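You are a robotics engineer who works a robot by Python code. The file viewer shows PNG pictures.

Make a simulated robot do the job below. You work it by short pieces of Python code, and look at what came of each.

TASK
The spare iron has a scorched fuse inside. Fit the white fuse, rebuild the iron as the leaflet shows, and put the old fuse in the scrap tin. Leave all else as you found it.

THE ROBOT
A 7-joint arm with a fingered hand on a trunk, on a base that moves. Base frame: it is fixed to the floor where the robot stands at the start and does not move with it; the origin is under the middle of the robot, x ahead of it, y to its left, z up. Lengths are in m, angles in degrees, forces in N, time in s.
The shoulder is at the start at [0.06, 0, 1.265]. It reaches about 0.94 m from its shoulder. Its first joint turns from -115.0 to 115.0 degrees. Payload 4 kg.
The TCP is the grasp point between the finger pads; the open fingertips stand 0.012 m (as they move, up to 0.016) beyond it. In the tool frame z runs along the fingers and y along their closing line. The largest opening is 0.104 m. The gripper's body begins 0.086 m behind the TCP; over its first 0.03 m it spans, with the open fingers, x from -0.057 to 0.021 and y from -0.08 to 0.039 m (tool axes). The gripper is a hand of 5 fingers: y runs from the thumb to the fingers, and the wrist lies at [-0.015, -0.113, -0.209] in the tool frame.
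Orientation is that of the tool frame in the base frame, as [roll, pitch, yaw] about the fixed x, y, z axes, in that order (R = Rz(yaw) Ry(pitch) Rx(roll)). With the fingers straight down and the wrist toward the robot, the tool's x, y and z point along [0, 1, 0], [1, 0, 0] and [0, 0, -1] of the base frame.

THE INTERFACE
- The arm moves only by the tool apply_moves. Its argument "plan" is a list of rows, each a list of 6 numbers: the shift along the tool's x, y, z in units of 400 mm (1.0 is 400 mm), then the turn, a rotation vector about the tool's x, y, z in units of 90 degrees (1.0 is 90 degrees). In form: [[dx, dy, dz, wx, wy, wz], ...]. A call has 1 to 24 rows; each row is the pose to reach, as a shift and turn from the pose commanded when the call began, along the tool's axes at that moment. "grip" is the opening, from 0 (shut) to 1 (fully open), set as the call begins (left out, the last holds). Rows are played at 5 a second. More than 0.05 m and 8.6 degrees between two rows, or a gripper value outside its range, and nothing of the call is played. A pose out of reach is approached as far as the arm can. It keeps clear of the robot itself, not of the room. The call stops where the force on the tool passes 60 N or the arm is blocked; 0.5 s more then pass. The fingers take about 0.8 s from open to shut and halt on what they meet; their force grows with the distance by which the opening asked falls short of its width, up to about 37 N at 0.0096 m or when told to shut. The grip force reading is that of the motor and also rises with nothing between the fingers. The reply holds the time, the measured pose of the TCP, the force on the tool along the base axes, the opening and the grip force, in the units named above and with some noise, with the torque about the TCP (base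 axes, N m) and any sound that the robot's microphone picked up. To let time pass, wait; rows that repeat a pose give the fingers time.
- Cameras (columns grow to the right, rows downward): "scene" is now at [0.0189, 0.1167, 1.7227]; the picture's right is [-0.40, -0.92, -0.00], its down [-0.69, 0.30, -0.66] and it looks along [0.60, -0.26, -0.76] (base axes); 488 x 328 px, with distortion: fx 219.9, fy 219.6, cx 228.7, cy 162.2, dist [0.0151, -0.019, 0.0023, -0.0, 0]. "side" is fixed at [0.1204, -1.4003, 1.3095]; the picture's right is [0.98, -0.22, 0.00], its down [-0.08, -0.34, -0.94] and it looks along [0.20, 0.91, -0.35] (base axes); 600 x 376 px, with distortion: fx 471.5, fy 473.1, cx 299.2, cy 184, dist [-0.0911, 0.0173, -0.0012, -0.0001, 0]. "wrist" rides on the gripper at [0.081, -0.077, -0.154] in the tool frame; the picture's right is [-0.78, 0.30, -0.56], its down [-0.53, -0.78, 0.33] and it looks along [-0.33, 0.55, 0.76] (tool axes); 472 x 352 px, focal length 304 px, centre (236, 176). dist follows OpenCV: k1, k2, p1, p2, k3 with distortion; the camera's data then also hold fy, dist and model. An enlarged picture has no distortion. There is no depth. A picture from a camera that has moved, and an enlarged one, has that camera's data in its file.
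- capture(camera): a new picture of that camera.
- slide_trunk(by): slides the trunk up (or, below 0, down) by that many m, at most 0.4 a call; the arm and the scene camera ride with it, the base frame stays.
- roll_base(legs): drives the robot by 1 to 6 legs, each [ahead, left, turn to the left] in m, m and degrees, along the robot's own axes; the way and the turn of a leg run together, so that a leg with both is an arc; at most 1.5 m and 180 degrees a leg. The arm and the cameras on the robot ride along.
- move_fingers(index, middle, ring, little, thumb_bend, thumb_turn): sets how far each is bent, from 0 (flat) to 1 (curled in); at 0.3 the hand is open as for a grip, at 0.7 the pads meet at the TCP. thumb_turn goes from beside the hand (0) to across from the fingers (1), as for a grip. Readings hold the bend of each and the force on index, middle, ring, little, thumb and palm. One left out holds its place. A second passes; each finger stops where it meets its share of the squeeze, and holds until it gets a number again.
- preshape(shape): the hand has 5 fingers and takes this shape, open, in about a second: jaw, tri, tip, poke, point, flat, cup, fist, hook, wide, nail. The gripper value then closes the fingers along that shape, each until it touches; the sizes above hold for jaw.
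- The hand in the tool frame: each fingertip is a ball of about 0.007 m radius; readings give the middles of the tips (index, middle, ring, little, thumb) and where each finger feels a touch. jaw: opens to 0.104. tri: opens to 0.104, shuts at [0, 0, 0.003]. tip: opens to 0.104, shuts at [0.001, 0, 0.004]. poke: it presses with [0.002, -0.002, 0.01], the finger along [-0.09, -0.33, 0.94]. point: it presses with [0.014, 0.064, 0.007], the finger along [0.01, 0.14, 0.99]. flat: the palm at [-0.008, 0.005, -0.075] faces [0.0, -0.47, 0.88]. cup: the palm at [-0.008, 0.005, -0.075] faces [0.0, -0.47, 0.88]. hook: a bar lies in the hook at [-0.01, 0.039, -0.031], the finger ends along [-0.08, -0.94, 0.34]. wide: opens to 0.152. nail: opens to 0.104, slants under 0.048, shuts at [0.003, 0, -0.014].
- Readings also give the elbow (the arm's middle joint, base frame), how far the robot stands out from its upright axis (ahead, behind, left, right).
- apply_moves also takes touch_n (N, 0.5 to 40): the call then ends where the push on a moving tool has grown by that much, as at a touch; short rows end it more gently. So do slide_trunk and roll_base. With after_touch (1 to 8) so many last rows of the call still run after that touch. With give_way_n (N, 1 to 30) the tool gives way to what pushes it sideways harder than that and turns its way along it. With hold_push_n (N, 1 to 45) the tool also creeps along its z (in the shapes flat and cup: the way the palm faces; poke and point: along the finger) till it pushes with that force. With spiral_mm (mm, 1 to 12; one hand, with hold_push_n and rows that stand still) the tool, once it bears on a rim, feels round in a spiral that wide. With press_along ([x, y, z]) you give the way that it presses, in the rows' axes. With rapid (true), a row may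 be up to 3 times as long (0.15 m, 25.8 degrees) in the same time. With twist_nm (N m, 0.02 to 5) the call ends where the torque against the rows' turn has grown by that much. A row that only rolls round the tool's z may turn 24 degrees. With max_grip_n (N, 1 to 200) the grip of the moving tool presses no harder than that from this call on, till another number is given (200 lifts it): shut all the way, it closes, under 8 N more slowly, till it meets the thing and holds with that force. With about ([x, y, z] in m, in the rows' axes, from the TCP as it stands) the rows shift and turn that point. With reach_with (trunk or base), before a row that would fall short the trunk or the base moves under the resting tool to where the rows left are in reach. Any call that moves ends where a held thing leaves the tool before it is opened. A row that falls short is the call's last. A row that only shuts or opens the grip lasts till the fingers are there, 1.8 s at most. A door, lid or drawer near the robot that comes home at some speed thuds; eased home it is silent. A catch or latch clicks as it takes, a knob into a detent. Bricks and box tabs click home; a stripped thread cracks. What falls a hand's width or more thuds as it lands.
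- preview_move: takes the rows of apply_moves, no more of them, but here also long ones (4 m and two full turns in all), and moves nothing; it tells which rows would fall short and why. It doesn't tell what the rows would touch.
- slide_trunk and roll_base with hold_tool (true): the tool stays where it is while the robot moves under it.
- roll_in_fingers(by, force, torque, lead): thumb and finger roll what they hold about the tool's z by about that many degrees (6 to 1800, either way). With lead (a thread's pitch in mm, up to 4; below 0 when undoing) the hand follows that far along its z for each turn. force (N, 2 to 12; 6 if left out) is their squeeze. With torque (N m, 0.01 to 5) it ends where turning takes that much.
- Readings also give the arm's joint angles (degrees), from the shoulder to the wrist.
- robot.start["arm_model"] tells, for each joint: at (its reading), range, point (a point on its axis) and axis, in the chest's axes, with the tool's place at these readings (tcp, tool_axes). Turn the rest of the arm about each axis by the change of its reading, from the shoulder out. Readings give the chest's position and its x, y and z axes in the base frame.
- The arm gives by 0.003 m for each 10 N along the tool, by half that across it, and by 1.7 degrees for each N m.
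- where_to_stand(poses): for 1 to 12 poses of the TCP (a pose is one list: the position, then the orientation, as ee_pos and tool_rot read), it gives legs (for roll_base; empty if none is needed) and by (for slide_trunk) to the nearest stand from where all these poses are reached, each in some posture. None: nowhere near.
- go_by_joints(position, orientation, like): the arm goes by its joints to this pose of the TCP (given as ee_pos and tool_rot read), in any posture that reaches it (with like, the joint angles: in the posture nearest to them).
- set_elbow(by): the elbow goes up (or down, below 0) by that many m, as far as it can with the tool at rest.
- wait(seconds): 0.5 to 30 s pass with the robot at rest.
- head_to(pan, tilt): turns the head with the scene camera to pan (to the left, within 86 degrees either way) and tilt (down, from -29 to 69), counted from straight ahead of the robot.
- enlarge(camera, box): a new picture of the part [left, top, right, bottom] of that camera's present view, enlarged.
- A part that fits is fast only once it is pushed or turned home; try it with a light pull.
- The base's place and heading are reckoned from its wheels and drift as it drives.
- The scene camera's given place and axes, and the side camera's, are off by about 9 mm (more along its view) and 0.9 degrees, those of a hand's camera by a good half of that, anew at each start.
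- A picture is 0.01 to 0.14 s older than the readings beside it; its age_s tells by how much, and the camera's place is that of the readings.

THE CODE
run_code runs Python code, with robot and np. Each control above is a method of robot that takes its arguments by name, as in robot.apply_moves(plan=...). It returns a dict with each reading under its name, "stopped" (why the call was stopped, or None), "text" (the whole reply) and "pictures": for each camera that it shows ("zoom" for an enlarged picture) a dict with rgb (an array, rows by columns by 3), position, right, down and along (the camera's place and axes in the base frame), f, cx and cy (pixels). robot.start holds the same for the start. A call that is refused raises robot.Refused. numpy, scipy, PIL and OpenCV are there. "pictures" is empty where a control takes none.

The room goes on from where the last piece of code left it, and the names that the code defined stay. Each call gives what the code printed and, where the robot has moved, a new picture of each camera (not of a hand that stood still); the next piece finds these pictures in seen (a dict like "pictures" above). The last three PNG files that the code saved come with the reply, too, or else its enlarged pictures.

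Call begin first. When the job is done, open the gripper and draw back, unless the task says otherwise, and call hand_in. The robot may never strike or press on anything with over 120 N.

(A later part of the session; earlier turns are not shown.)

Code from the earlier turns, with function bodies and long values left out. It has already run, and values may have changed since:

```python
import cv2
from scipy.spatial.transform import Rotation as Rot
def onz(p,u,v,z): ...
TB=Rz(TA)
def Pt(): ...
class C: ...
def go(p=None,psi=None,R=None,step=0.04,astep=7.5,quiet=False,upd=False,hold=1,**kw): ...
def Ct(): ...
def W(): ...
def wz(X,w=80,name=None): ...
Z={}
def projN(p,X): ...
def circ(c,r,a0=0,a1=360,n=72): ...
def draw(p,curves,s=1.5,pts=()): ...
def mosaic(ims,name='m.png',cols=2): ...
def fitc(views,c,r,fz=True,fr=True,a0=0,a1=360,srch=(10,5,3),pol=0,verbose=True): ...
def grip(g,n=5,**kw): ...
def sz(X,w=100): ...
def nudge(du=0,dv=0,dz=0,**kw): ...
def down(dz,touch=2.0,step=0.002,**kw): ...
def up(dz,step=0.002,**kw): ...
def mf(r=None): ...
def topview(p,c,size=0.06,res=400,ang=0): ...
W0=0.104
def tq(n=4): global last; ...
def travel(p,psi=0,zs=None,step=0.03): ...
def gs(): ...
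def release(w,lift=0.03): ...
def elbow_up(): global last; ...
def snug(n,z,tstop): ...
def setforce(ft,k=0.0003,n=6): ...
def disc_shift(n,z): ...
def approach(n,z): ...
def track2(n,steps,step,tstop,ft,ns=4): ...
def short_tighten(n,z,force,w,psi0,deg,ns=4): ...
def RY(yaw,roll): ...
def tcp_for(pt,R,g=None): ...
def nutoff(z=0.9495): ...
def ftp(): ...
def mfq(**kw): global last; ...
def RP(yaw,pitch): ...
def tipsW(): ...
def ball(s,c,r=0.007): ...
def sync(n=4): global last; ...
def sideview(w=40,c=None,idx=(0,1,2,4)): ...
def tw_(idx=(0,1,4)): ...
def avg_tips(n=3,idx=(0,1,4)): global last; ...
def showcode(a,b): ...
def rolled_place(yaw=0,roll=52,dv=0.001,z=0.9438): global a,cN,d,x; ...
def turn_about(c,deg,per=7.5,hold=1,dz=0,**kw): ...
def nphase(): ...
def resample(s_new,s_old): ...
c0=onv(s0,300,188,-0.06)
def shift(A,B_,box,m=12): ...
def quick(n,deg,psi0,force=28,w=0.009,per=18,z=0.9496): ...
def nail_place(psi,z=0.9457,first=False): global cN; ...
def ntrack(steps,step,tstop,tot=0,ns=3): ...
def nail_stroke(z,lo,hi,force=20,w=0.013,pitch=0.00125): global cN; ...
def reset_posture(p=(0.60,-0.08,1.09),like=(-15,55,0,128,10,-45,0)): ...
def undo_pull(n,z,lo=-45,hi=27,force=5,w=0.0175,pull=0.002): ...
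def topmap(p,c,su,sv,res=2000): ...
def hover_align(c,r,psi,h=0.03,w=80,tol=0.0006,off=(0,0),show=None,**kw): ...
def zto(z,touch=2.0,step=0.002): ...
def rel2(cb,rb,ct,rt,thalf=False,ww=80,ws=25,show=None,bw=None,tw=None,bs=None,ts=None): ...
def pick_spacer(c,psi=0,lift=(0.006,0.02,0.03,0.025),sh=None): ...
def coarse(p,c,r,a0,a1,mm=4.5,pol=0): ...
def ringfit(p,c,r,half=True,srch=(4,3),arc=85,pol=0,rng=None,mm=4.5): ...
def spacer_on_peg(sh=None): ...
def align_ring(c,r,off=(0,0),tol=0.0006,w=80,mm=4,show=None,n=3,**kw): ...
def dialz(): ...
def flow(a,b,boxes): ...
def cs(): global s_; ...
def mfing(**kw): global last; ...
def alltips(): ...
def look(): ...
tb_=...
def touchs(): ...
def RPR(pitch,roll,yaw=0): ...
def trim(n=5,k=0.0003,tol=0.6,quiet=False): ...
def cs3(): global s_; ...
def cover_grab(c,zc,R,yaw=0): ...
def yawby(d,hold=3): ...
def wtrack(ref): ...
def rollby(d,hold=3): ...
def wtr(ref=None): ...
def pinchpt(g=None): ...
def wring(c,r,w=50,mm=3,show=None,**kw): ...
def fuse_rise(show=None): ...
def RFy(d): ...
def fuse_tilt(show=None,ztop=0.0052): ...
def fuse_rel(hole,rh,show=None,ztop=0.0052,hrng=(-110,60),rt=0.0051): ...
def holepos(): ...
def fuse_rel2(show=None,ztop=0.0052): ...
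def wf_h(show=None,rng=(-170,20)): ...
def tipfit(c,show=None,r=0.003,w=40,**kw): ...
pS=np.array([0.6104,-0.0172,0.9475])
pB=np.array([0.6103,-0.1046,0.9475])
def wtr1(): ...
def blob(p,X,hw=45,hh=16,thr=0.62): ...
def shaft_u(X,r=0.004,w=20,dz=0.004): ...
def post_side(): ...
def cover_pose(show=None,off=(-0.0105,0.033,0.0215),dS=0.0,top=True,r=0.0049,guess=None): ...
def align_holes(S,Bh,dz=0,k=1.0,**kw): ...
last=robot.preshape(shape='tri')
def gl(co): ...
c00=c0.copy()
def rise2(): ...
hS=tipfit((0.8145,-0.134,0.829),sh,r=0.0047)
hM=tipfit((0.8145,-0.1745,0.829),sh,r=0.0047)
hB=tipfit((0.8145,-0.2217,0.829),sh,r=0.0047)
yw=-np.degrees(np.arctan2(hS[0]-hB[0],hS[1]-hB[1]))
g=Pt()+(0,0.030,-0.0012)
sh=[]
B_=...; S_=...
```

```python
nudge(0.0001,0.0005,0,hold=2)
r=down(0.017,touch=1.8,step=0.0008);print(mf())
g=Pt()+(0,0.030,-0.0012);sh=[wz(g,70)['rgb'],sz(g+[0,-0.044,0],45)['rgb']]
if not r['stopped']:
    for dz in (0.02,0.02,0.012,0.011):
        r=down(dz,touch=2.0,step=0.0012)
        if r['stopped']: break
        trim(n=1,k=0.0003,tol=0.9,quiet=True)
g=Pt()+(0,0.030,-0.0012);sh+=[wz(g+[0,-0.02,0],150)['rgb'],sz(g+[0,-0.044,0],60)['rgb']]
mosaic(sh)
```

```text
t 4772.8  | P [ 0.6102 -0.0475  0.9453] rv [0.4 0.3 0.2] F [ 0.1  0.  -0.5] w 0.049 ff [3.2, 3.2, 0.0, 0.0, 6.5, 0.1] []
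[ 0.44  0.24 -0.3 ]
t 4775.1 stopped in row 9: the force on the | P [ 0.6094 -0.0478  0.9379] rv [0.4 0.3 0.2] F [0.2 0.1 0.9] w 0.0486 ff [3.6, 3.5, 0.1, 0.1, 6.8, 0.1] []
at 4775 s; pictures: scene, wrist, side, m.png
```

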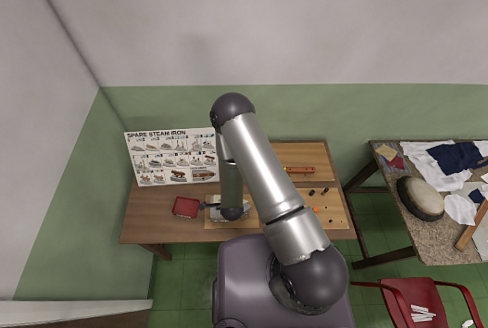

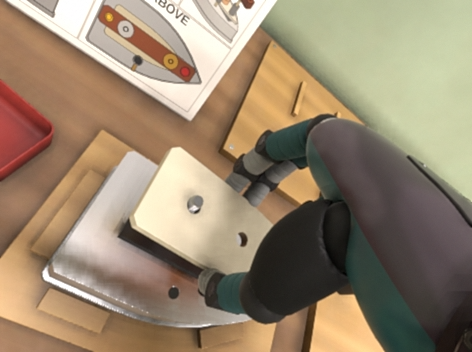

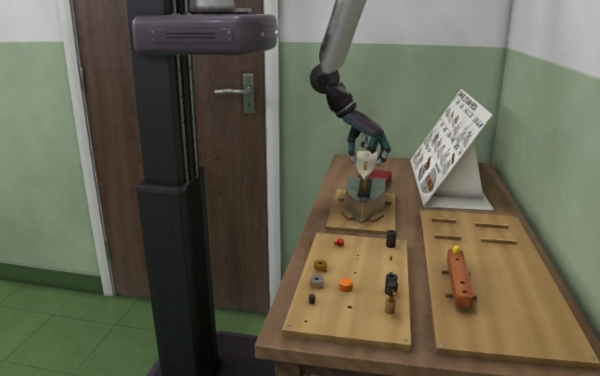

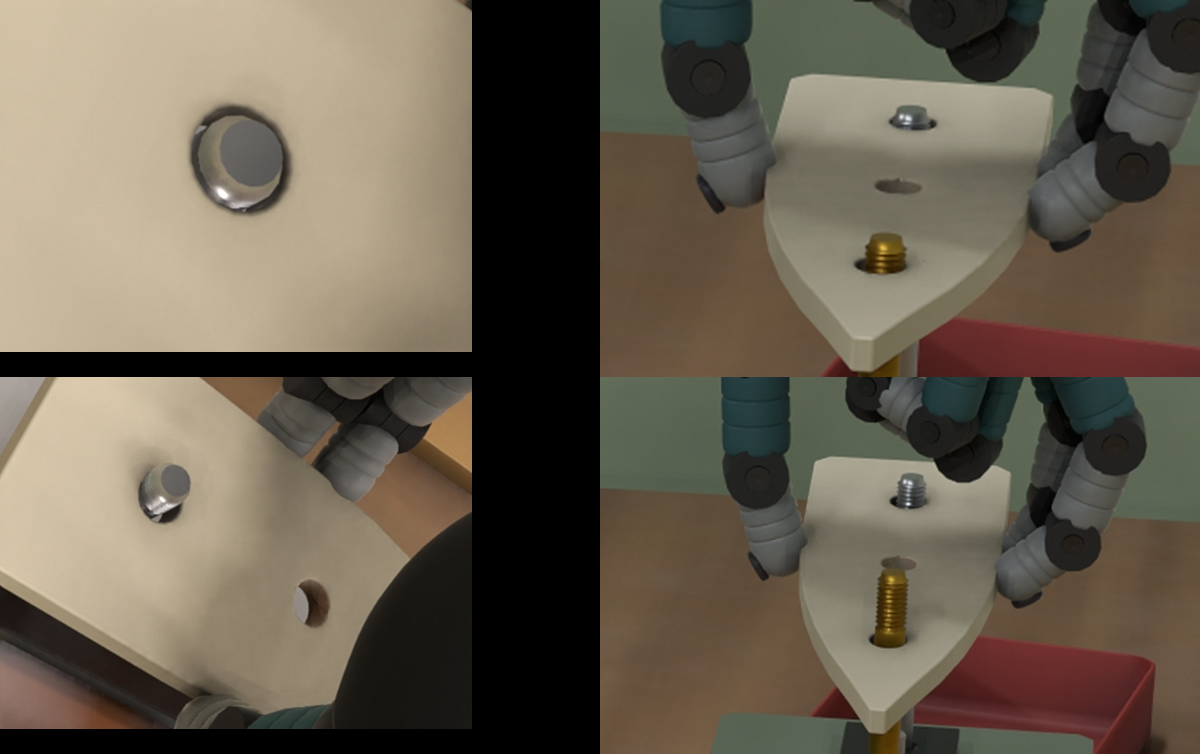

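```python
sync(2)
nudge(0.0008,0,0.003,step=0.001,hold=3);print(mf(),tq())
g=Pt()+(0,0.030,0.002);s=sz(g+[0,-0.044,-0.004],45);a=wz(g,70)
mosaic([a['rgb'],s['rgb']])
```

```text
[ 0.12  0.62 -0.6 ] [-0.009 -0.023 -0.012]
at 4779 s; pictures: scene, wrist, side, m.png
```

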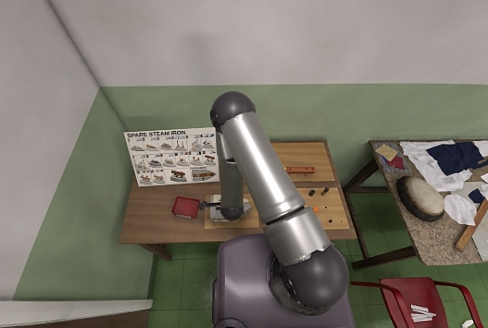

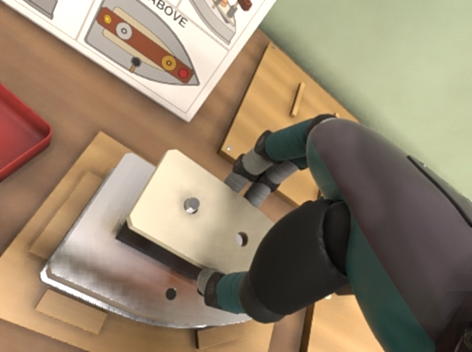

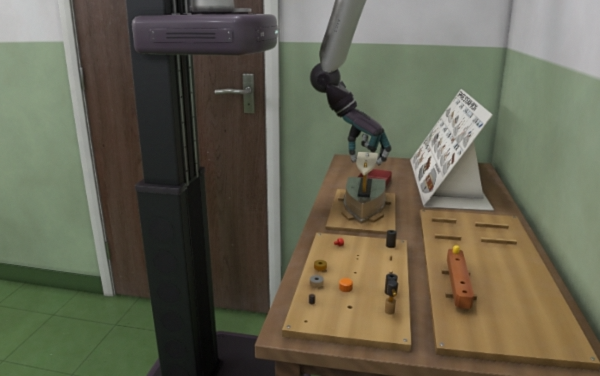

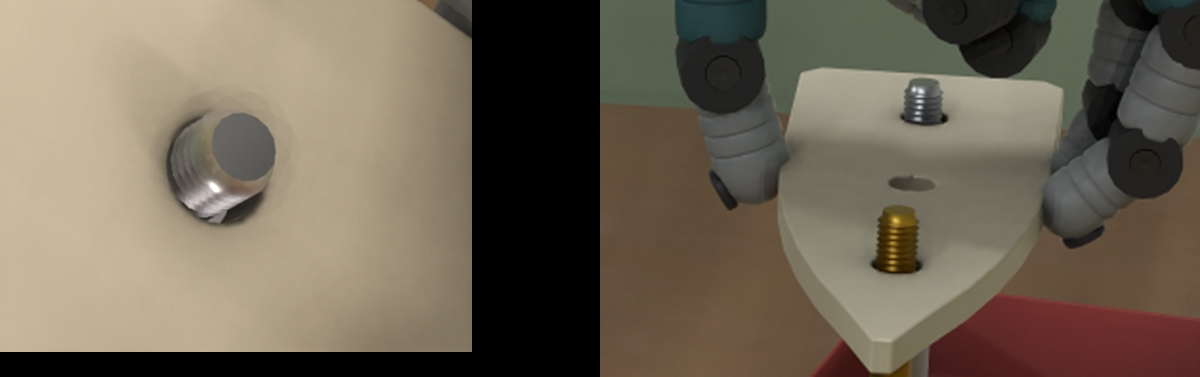

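```python
def rollabout(d,piv,extra=(0,0,0)):
    Rr=Rot.from_rotvec([d,0,0],degrees=True).as_matrix();c=Ct();piv=np.array(piv)
    return go(piv+Rr@(c-piv)+extra,R=TB@Rr@TB.T@C.R,quiet=True,hold=2)
rollabout(-2.5,Ct()+[0,0,-0.004],(0,0.0006,0))
w2=W()
def ptr():
    p=W();return tuple(float(x) for x in shift(w2['rgb'],p['rgb'],(160,146,182,168),m=10)[:2]),tuple(float(x) for x in shift(w2['rgb'],p['rgb'],(232,230,252,250),m=8)[:2])
for k in range(9):
    nudge(0,0,-0.005,step=0.001,hold=3);t_=ptr();f=mf();print(Pt(),f,t_)
    if f[2]>1.2 or abs(t_[0][1])>4.5: break
    if np.linalg.norm(f[:2])>0.6: nudge(np.clip(f[0]*0.0004,-0.0006,0.0006),np.clip(f[1]*0.0004,-0.0006,0.0006),0)
g=Pt()+(0,0.030,0.0);mosaic([wz(g+[0,-0.02,0],150)['rgb'],sz(g+[0,-0.044,0],60)['rgb']])
```

```text
[ 0.6116 -0.0464  0.9364] [-0.87 -0.34 -0.55] ((-1.04, 1.35), (0.5, -0.05))
[ 0.6101 -0.0459  0.9321] [-0.12 -0.39 -0.48] ((-2.07, 1.35), (0.71, -0.48))
[ 0.6101 -0.0476  0.9258] [-0.04  0.21 -0.68] ((-1.46, 0.84), (0.27, -0.72))
[ 0.6117 -0.0473  0.9201] [-0.06  0.27 -0.58] ((-0.5, -0.79), (-0.35, -0.75))
[ 0.6108 -0.0467  0.9149] [-0.15  0.19 -0.75] ((-0.67, -0.11), (-0.14, -0.62))
[ 0.6109 -0.0478  0.9111] [-0.11 -0.11 -0.81] ((-0.57, 1.13), (0.11, -0.71))
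[ 0.6096 -0.047   0.9049] [-0.05 -0.23 -0.98] ((-0.07, 1.36), (-0.43, -0.79))
[ 0.6112 -0.0454  0.9001] [-0.53  0.26 -0.42] ((-0.41, 1.05), (-1.92, 1.29))
[ 0.6101 -0.0473  0.8954] [ 0.13  0.11 -0.53] ((-0.06, 1.22), (-1.72, 0.47))
at 4796 s; pictures: scene, wrist, side, m.png
```

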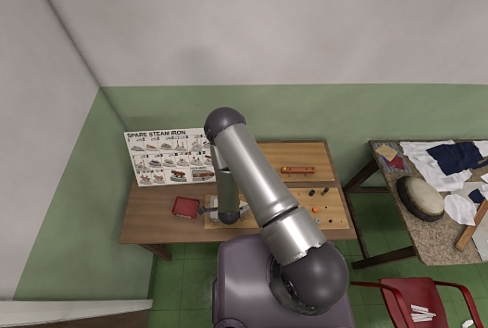

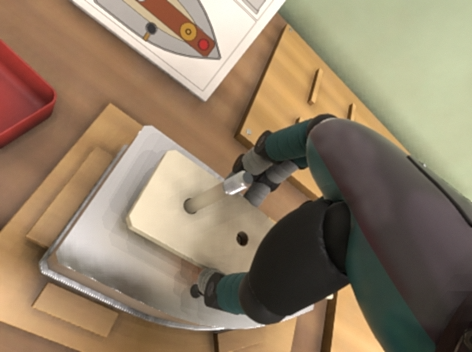

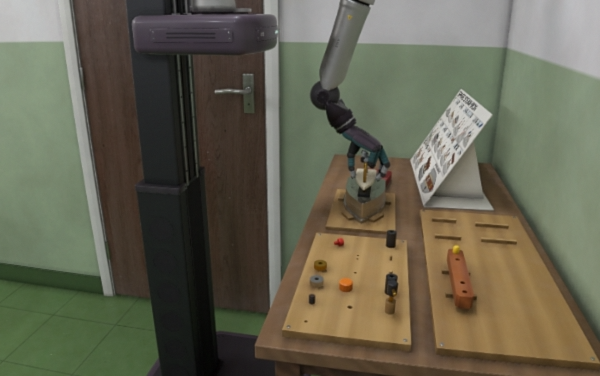

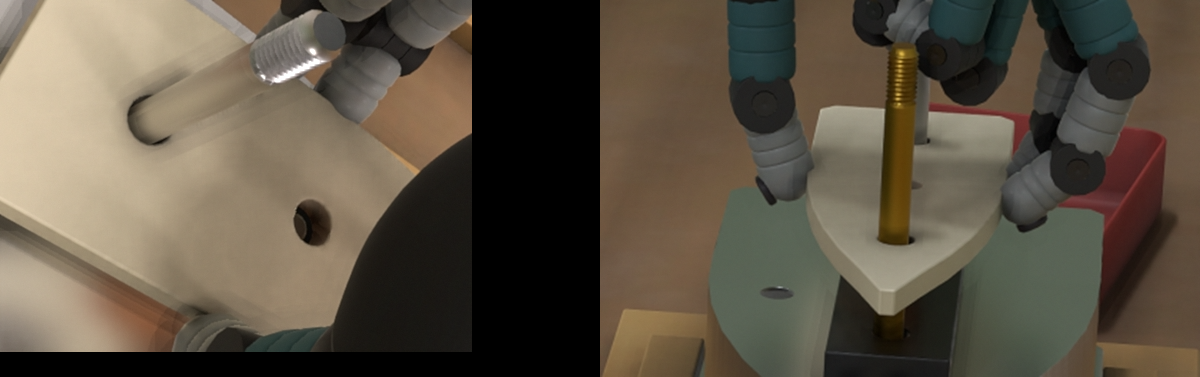

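```python
for k in range(12):
    dz=0.004 if Pt()[2]>0.8835 else 0.001
    nudge(0,0,-dz,step=0.001,hold=3);f=mf();print(Pt(),f)
    if f[2]>0.5: break
if Pt()[2]<0.8795:
    release(0.064,0.02);up(0.06,step=0.005,touch_n=3);up(0.045,step=0.01)
s_=sz((0.611,-0.06,0.876),90);A=Z['plate_home_side']['rgb']
print([shift(A,s_['rgb'],b) for b in ((265,245,310,285),(340,125,378,160),(230,120,270,160),(270,305,300,340))])
mosaic([A,s_['rgb']])
```

```text
[ 0.6115 -0.0469  0.8928] [-1.2  -0.03 -0.27]
[ 0.6107 -0.048   0.8876] [-0.71 -0.15 -0.67]
[ 0.6118 -0.0486  0.8831] [ 0.07 -0.31 -0.25]
[ 0.611  -0.0479  0.8824] [-0.75 -0.24 -0.57]
[ 0.6101 -0.0471  0.8813] [-0.39  0.46 -0.62]
[ 0.61   -0.0464  0.88  ] [-0.16  0.04 -0.37]
[ 0.6105 -0.0473  0.8789] [-0.49  0.34 -0.66]
[ 0.6113 -0.047   0.8784] [-0.37 -0.12 -0.2 ]
[ 0.611  -0.0477  0.8778] [-0.17 -0.15  0.46]
[ 0.611  -0.0474  0.8773] [-0.23  0.28  3.02]
[(np.float64(-0.87), np.float64(-0.74), 0.99), (np.float64(1.55), np.float64(-0.15), 0.99), (np.float64(1.19), np.float64(-0.37), 0.98), (np.float64(-1.78), np.float64(-1.57), 0.97)]
at 4816 s; pictures: scene, wrist, side, m.png
```

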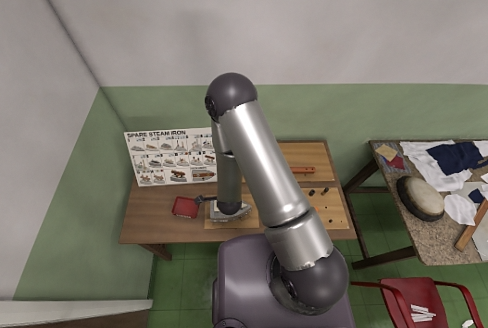

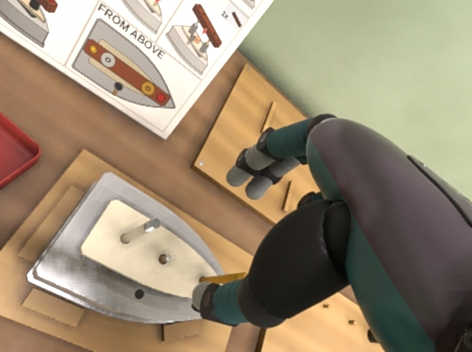

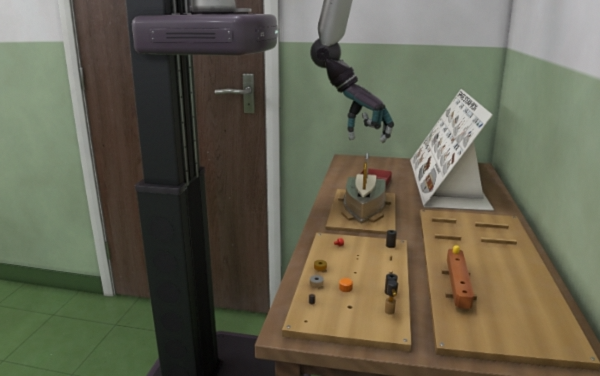

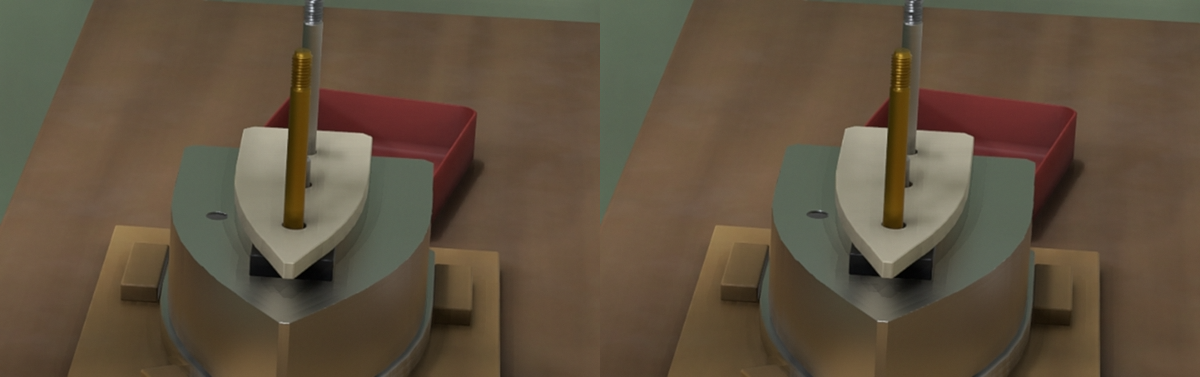

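```python
grip(0.03/W0,n=3,max_grip_n=5)
travel((0.6836,-0.5345,0.91),10,zs=1.0)
cVp=np.array([0.6836,-0.5345,0.869])
a=wz(cVp,80);x1=fitc([a],cVp,0.009,fz=False,fr=False,srch=(20,7,3))
s=sz(cVp,30);xs,e,cu=ringfit(s,x1[:3],0.009,rng=(95,265),mm=5);print(xs)
ta=topview(a,(x1[0],x1[1],cVp[2]-0.0055),0.06,480);tb_=topview(Z['valve_home'],(0.5773,-0.058,0.8945),0.06,480)
mosaic([draw(a,[circ(x1[:3],0.009)],1.0),draw(s,[cu],1.0),ta,tb_])
```

```text
fit [ 0.6857 -0.5371  0.869   0.009 ] med res mm 0.105 57
[ 0.6854 -0.53    0.869 ]
Traceback (most recent call last):
  File "code307", line 6, in <module>
    ta=topview(a,(x1[0],x1[1],cVp[2]-0.0055),0.06,480);tb_=topview(Z['valve_home'],(0.5773,-0.058,0.8945),0.06,480)
                                                           ~~~~~~~^^^^^^^^^^^^^^^^^^^^^^^^^^^^^^^^^^^^^^^^^^^^^^^^^
  File "code53", line 8, in topview
    X=np.stack([c[0]+Uu,c[1]+Vv,0*Uu+c[2]],-1);uv=projN(p,X).astype(np.float32)
                                                  ~~~~~^^^^^
  File "code29", line 26, in projN
    X=np.asarray(X,float)-p['position'];z=X@p['along']
                          ~^^^^^^^^^^^^
TypeError: tuple indices must be integers or slices, not str
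at 4825 s; pictures: scene, wrist, side, 6812_zoom.png, 6813_zoom.png
```

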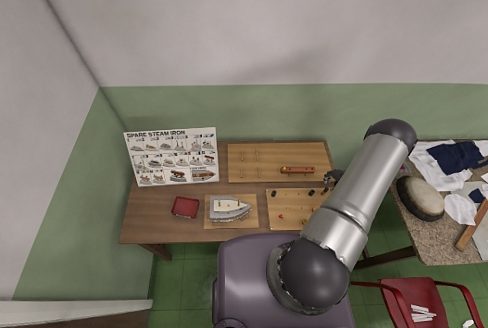

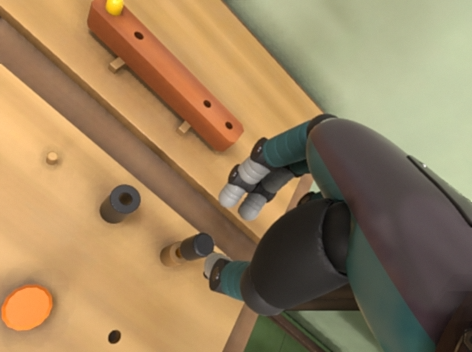

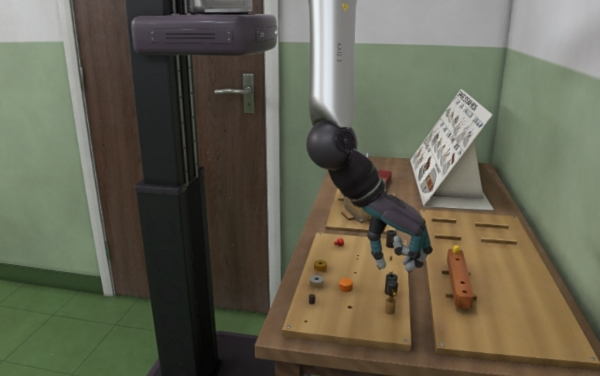

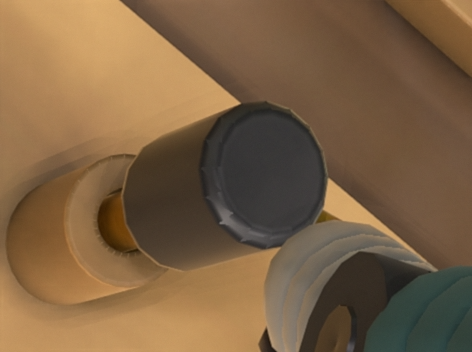

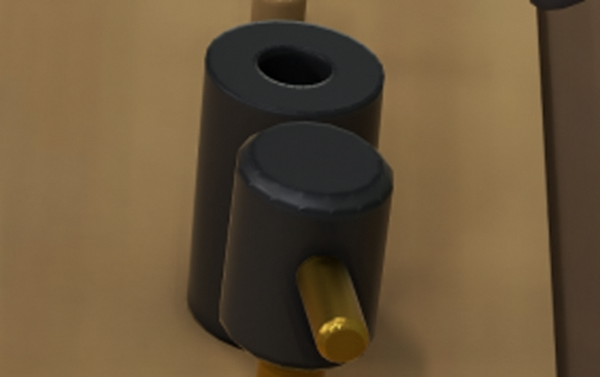

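```python
for z in (0.870,0.871,0.872):
    xw=fitc([a],(0.685,-0.536,z),0.009,fz=False,fr=False,srch=(10,5,3),verbose=False);xs,e,cu=ringfit(s,xw[:3],0.009,rng=(95,265),mm=5);print(z,xw[:3],xs)
cVp=np.array([0.6848,-0.5356,0.8712])
pe=onz(s,342,341,cVp[2]-0.0058);print(pe,pe-cVp,np.degrees(np.arctan2(*(pe-cVp)[[1,0]])))
print([type(k) for k in Z['valve_home']])
vh=[k for k in Z['valve_home'] if isinstance(k,dict)]
ims=[topview(k,(0.5773,-0.058,0.8945),0.06,480) for k in vh]+[topview(Z['valve_grip'],(0.5773,-0.058,0.8945),0.06,480)]
mosaic(ims,cols=3)
```

```text
0.87 [ 0.6853 -0.5368  0.87  ] [ 0.6853 -0.5317  0.87  ]
0.871 [ 0.6847 -0.5363  0.871 ] [ 0.6852 -0.5333  0.871 ]
0.872 [ 0.6841 -0.536   0.872 ] [ 0.6851 -0.535   0.872 ]
[ 0.6887 -0.5603  0.8654] [ 0.0039 -0.0247 -0.0058] -81.05899246503066
[<class 'dict'>, <class 'dict'>]
at 4825 s; pictures: m.png
```

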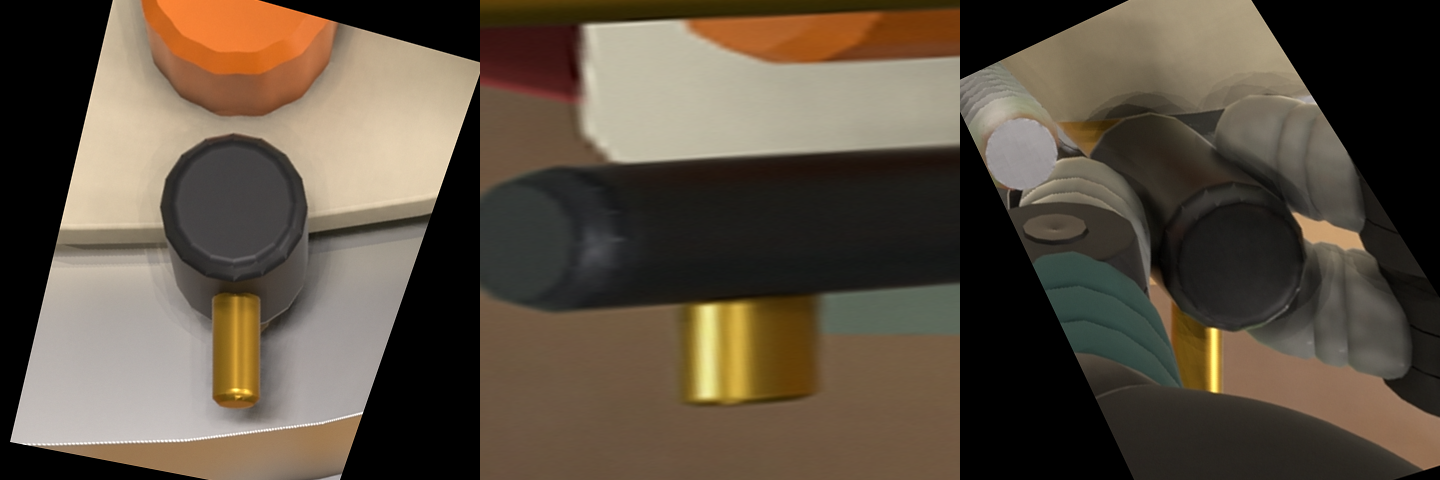

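```python
cVp=np.array([0.6845,-0.5358,0.872])
go((0.6845,-0.5358,0.888),9,step=0.006,upd=True,quiet=True)
sh=[];cVp=hover_align(cVp,0.009,9,show=sh,off=(0,0.001))
zto(0.8685,step=0.002)
cVp=hover_align(cVp,0.009,9,show=sh,off=(0,0.001))
grip(0.018/W0,n=4,max_grip_n=5);grip(0.012/W0,n=5);gs()
grip(0.007/W0,n=5,max_grip_n=10);gs();print(touchs())
for dz in (0.004,0.015,0.025):
    r=up(dz,step=0.0015,touch_n=3);print(mf())
    if r['stopped']: break
g=Pt()-[0,0,0.035];sh+=[wz(g,110)['rgb'],sz(g,60)['rgb']];mosaic(sh)
```

```text
align res mm [-0.25 -0.  ] target [ 0.6852 -0.5359  0.872 ]
t 4830.1  | P [ 0.6828 -0.5364  0.8692] rv [0.1 0.1 9.2] F [ 0.  -0.9 -0.7] w 0.0307 ff [0.0, 0.0, 0.0, 0.0, 0.1, 0.1] []
align res mm [-0.21  0.11] target [ 0.6844 -0.5354  0.872 ]
w 0.0154 ff [1.6, 0.6, 0.1, 0.0, 2.3, 0.0] F [-0.29  0.2   0.17] [[7.6, 14.0, 3.8], [-8.3, 12.2, 3.1], [0.0, -13.4, 2.5]]
w 0.0127 ff [3.2, 1.7, 0.1, 0.0, 5.5, 0.0] F [-0.69 -0.06  0.25] [[8.5, 12.9, 4.1], [-8.3, 12.2, 3.1], [-0.2, -13.2, 2.9]]
['touch: [[0.0058, 0.0095, 0.0037], [-0.0053, 0.008, 0.0027], -, -, [0.0001, -0.0064, 0.0034]]']
[-0.31  0.27 -0.89]
[ 0.36  0.26 -0.52]
[ 0.01 -0.05 -0.36]
at 4843 s; pictures: scene, wrist, side, m.png
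```

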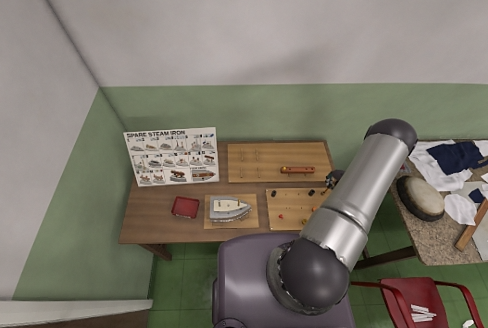

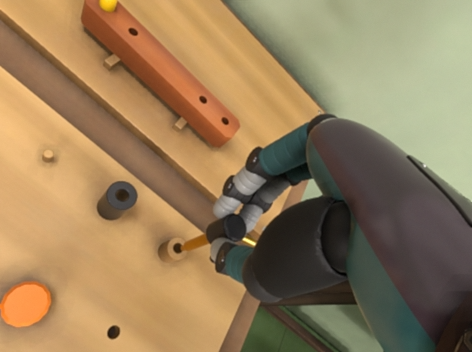

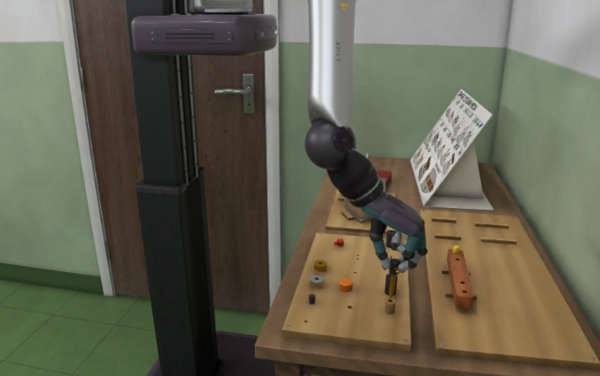

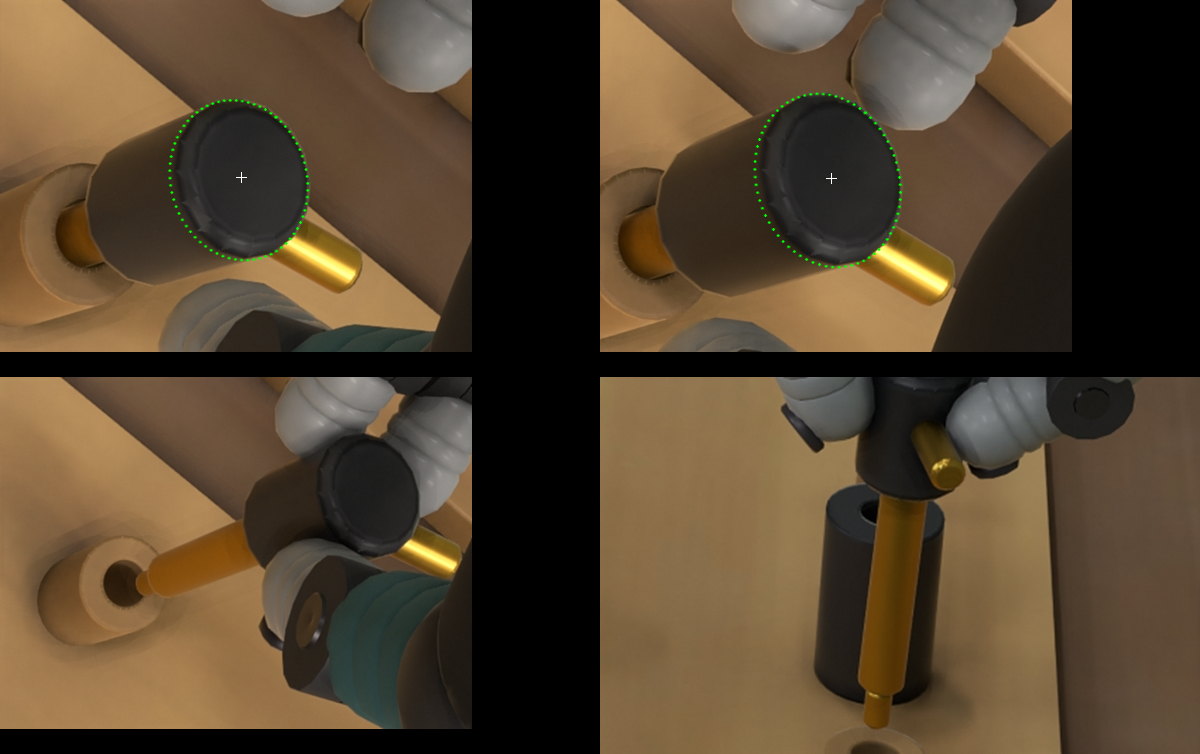

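```python
up(0.05,step=0.01);go((0.68,-0.52,1.04),0,step=0.015,quiet=True)
go((0.60,-0.25,1.04),-45,step=0.025,astep=5,upd=True,quiet=True)
go((0.565,-0.0565,1.04),-90,step=0.025,astep=5,upd=True,quiet=True)
go((0.570,-0.0565,0.97),-90,step=0.012,upd=True,quiet=True)
go((0.5772,-0.0565,0.942),-90,step=0.006,upd=True,hold=3);gs();print(last['joint angles'])
def axis_lat(p,c,zs,r,srch=0.004,show=None):
    c=np.array(c,float);h=p['position'][:2]-c[:2];h/=np.linalg.norm(h);e=np.array([-h[1],h[0]])
    ss=np.arange(-(r+srch+0.001),r+srch+0.001,0.00005);im=cv2.GaussianBlur(p['rgb'].astype(np.float32),(0,0),0.8);o=[];pts=[]
    k=int(round(r/0.00005))
    for z in zs:
        pr=0
        for dz in (-0.001,0,0.001):
            P=np.c_[c[0]+ss*e[0],c[1]+ss*e[1],0*ss+z+dz];uv=projN(p,P).astype(np.float32)
            pr=pr+cv2.remap(im,uv[None,:,0],uv[None,:,1],cv2.INTER_LINEAR,borderMode=cv2.BORDER_REPLICATE)[0]
        ch=pr/(pr.sum(1,keepdims=True)+30);g=np.linalg.norm(np.gradient(ch,axis=0),axis=1)+0.15*np.abs(np.gradient(np.log(pr.sum(1)+30)))
        g=np.sqrt(cv2.GaussianBlur(g[None].astype(np.float32),(0,0),3)[0]);sc=g[:-2*k]*g[2*k:];j=sc.argmax()+k
        o.append(ss[j]);pts+=[np.r_[c[:2]+(ss[j]+q)*e,z] for q in (-r,r)]
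    o=np.array(o);zs=np.array(zs);w=np.ones(len(o))
    for it in range(4):
        A=np.polyfit(zs-zs.mean(),o,1,w=w);res=o-np.polyval(A,zs-zs.mean());w=1/(1+(res/0.00015)**2)
    if show is not None: show.append(draw(p,[np.array(pts)],1.2))
    return e,c[:2]@e+A[1],A[0],zs.mean(),np.median(np.abs(res))
def valve_line(show=None,lo=0.056,hi=0.026,zmin=0.866):
    P=Pt();zs=np.linspace(max(P[2]-lo,zmin),P[2]-hi,12);c=P.copy();mid=np.r_[P[:2],zs.mean()]
    o=[axis_lat(wz(mid,80),c,zs,0.004,show=show),axis_lat(sz(mid,30),c,zs,0.004,show=show)]
    E=np.array([k[0] for k in o]);pos=np.linalg.solve(E,[k[1] for k in o]);sl=np.linalg.solve(E,[k[2] for k in o]);zm=o[0][3]
    print('stem at z %.4f'%zm,pos.round(4),'tilt top toward',np.degrees(sl).round(2),'res',[round(k[4]*1000,2) for k in o])
    return pos,sl,zm
sh=[];pos,sl,zm=valve_line(sh);mosaic(sh)
```

```text
t 4856.4  | P [ 0.5773 -0.056   0.9419] rv [  0.   -0.3 -89.7] F [ 1.   0.7 -0.6] w 0.0114 ff [4.8, 3.7, 0.0, 0.1, 5.6, 0.1] []
w 0.0114 ff [4.8, 3.7, 0.0, 0.1, 5.6, 0.1] F [ 0.21 -0.27 -0.26] [[7.7, 11.2, 3.8], [-8.2, 12.5, 3.7], [-0.4, -13.0, 3.5]]
[-34.9, 75.5, 9.7, 98.9, 125.2, -48.1, 1.6]
stem at z 0.9009 [ 0.5783 -0.0567] tilt top toward [-0.92 -2.08] res [np.float64(0.02), np.float64(0.01)]
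at 4856 s; pictures: scene, wrist, side, m.png
```

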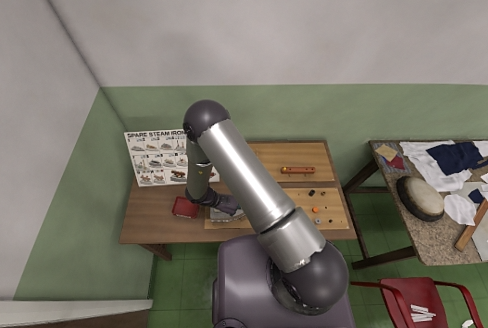

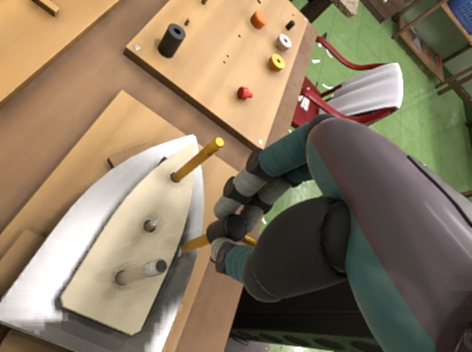

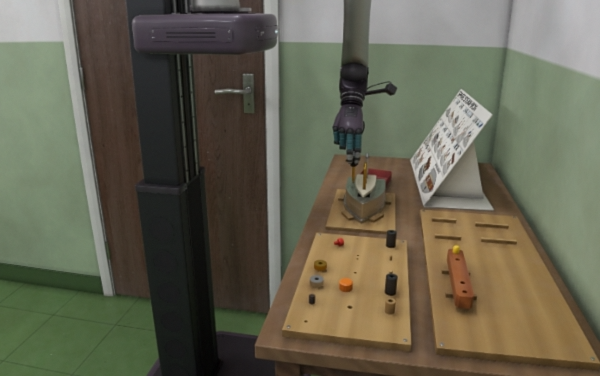

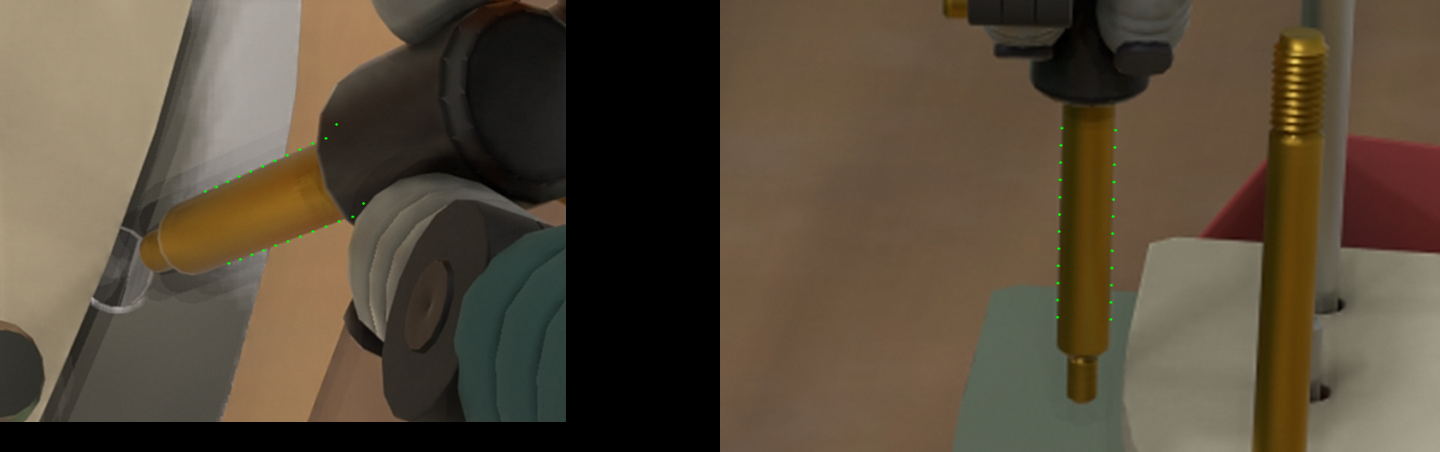

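```python
def tilt_fix(sl,piv,extra=(0,0,0),k=1.0,hold=3):
    Rr=Rot.from_rotvec([sl[1]*k,-sl[0]*k,0]).as_matrix();c=Ct();piv=np.array(piv)
    return go(piv+Rr@(c-piv)+extra,R=TB@Rr@TB.T@C.R,quiet=True,hold=hold,step=0.002,astep=1)
tilt_fix(sl,np.r_[pos,zm],(-0.001,0,0.003))
sh=[];pos,sl,zm=valve_line(lo=0.060)
ch=np.array([0.578,-0.0556,0.861])
a=wz(ch,45);xw,e,cu=ringfit(a,ch,0.0046,rng=(60,270),mm=3);sh.append(draw(a,[cu],1))
s=sz(ch,18);xs,es,cu=ringfit(s,ch,0.0046,half=False,mm=3);sh.append(draw(s,[cu],1))
chx=np.linalg.solve(np.array([e,es]),[xw[:2]@e,xs[:2]@es]);print('cover hole',xw,xs,chx)
print('steel',tipfit(pS,sh),'brass',tipfit(pB,sh),'spindle',tipfit((0.611,-0.0576,0.888),sh,r=0.0019),post_side())
mosaic(sh,cols=3)
```

```text
stem at z 0.9006 [ 0.5773 -0.0566] tilt top toward [ 0.19 -0.63] res [np.float64(0.02), np.float64(0.02)]
cover hole [ 0.5788 -0.0552  0.861 ] [ 0.5783 -0.0567  0.861 ] [ 0.5782 -0.0558]
Traceback (most recent call last):
  File "code311", line 10, in <module>
    print('steel',tipfit(pS,sh),'brass',tipfit(pB,sh),'spindle',tipfit((0.611,-0.0576,0.888),sh,r=0.0019),post_side())
                                                                                                          ~~~~~~~~~^^
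  File "code290", line 18, in post_side
    lum=pr[:,2]/pr.sum(1);m=lum<0.11;idx=np.where(m)[0];o.append((round(0.6105+us[idx[[0,-1]]].mean(),5),round(us[idx[-1]]-us[idx[0]],4)))
                                                                                  ~~~^^^^^^^^
IndexError: index 0 is out of bounds for axis 0 with size 0
at 4858 s; pictures: scene, wrist, side, 6854_zoom.png, 6856_zoom.png, 6857_zoom.png
```

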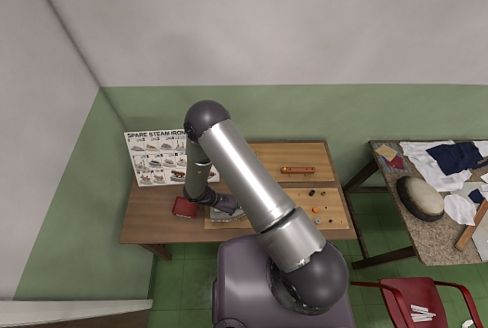

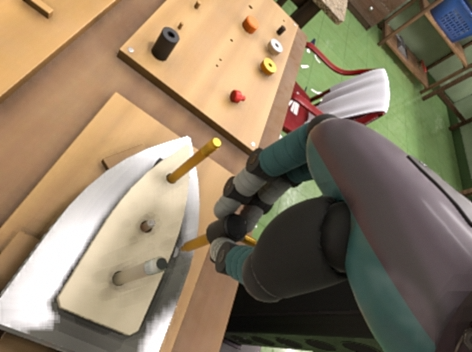

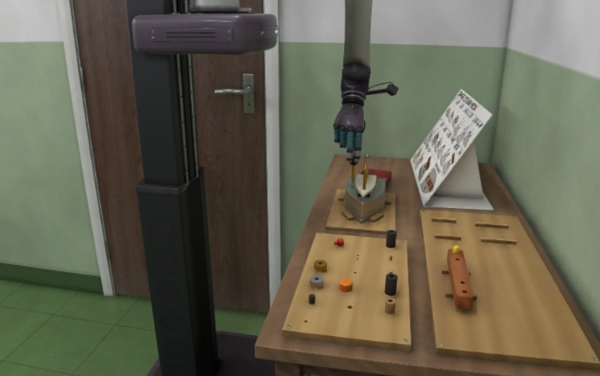

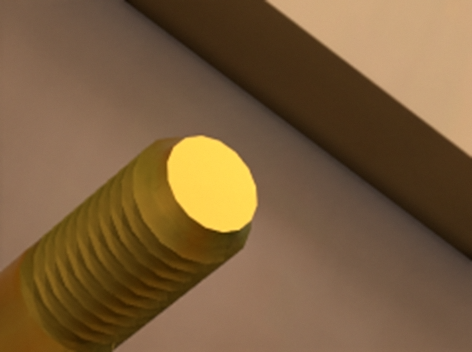

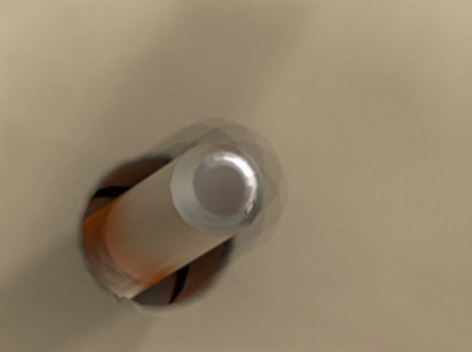

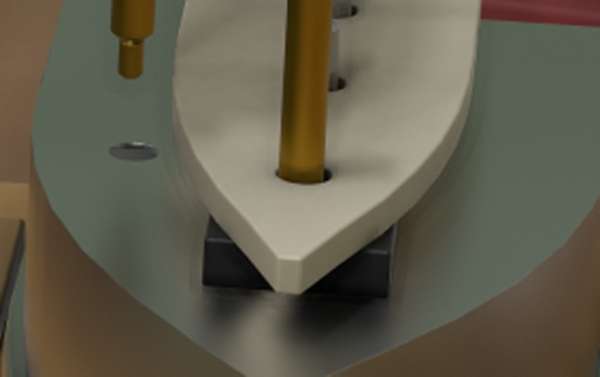

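```python
sh=sh[:2]
print('steel',tipfit(pS,sh),'brass',tipfit(pB,sh),'spindle',tipfit((0.611,-0.0576,0.888),sh,r=0.0019))
zs=np.linspace(0.885,0.925,10);o=axis_lat(sz((0.611,-0.1046,0.905),30),pB,zs,0.004,show=sh);print(o,(o[1]-pB[1]*o[0][1])/o[0][0])
mosaic(sh,cols=3)
```

```text
steel [ 0.6114 -0.0165  0.9475] brass [ 0.6112 -0.1033  0.9475] spindle [ 0.6119 -0.0569  0.888 ]
(array([0.9993, 0.0384]), np.float64(0.606169688206037), np.float64(-0.0012652640437203298), np.float64(0.905), np.float64(6.497361119387694e-05)) 0.6106324594740524
at 4858 s; pictures: none, as the robot has not moved
```

```python
TV=np.array([0.5778,-0.0561])
d=TV-pos;tilt_fix(sl,np.r_[pos,zm],(d[0],d[1],0),k=0.8)
r=zto(0.925,touch=2,step=0.0012)
pos,sl,zm=valve_line(lo=0.055,hi=0.028);d=TV-(pos+sl*(0.863-zm));print('d',d*1000)
nudge(d[0]*0.8,d[1]*0.8,0,hold=2)
r=down(0.014,touch=1.8,step=0.0008);print(mf())
sh=[];pos,sl,zm=valve_line(sh,lo=0.05,hi=0.027);mosaic(sh)
```

```text
t 4862.6  | P [ 0.5778 -0.0542  0.9261] rv [ -2.5  -1.6 -90.1] F [ 0.6  0.2 -0.3] w 0.0115 ff [4.7, 3.7, 0.0, 0.0, 5.6, 0.0] []
stem at z 0.8846 [ 0.5777 -0.0561] tilt top toward [-0.23 -0.14] res [np.float64(0.01), np.float64(0.01)]
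d [ 0.0231 -0.0794]
t 4865.6 stopped in row 9: the force on the | P [ 0.5785 -0.054   0.9213] rv [ -2.4  -1.6 -90.1] F [ 0.2 -0.5  0.2] w 0.0115 ff [4.6, 4.0, 0.0, 0.1, 6.2, 0.0] []
None
stem at z 0.8828 [ 0.5773 -0.0563] tilt top toward [0.57 1.76] res [np.float64(0.02), np.float64(0.01)]
at 4866 s; pictures: scene, wrist, side, m.png
```

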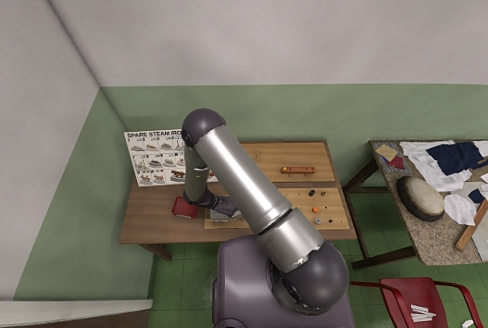

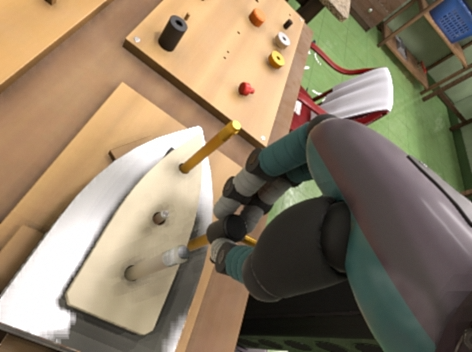

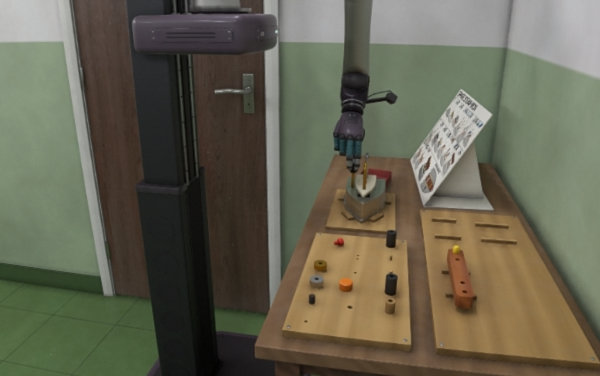

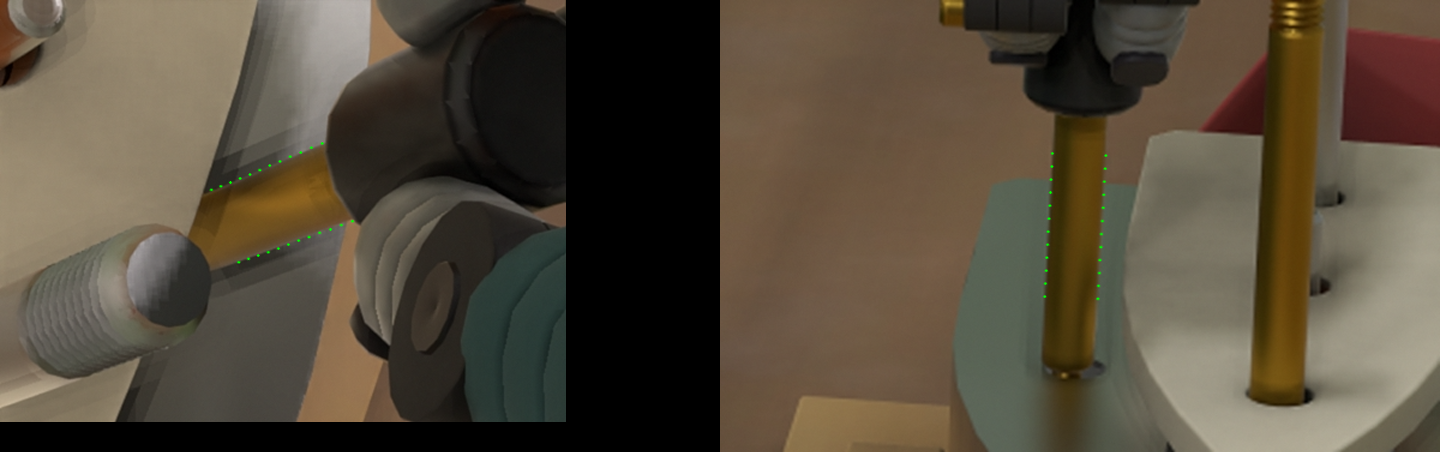

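```python
sync(2);nudge(0,0,0.002,hold=3)
CH=np.array([0.5782,-0.0558])
for k in range(3):
    pos,sl,zm=valve_line(lo=0.052,hi=0.028);d=CH-(pos+sl*(0.862-zm));print('d',(d*1000).round(2))
    if np.linalg.norm(d)<0.00035 and np.linalg.norm(sl)<0.012: break
    tilt_fix(sl,np.r_[pos+sl*(0.862-zm),0.862],(d[0]*0.8,d[1]*0.8,0),k=0.8)
r=down(0.008,touch=1.5,step=0.0005);print(mf())
sh=[];pos,sl,zm=valve_line(sh,lo=0.048,hi=0.027);mosaic(sh)
```

```text
stem at z 0.8834 [ 0.5781 -0.0561] tilt top toward [0.73 2.55] res [np.float64(0.02), np.float64(0.02)]
d [0.35 1.22]
stem at z 0.8838 [ 0.5785 -0.0553] tilt top toward [-0.07 -1.01] res [np.float64(0.02), np.float64(0.01)]
d [-0.28 -0.88]
stem at z 0.8836 [ 0.5773 -0.0557] tilt top toward [ 0.11 -0.07] res [np.float64(0.03), np.float64(0.01)]
d [ 0.99 -0.16]
t 4874.3  | P [ 0.5787 -0.0546  0.9154] rv [ -1.   -0.9 -90.1] F [ 0.8 -0.6 -0.9] w 0.0133 ff [4.5, 2.7, 0.0, 0.0, 5.5, 0.0] []
[-0.15  0.55 -0.44]
stem at z 0.8779 [ 0.579  -0.0553] tilt top toward [ 0.83 -8.25] res [np.float64(0.43), np.float64(0.02)]
at 4874 s; pictures: scene, wrist, side, m.png
```

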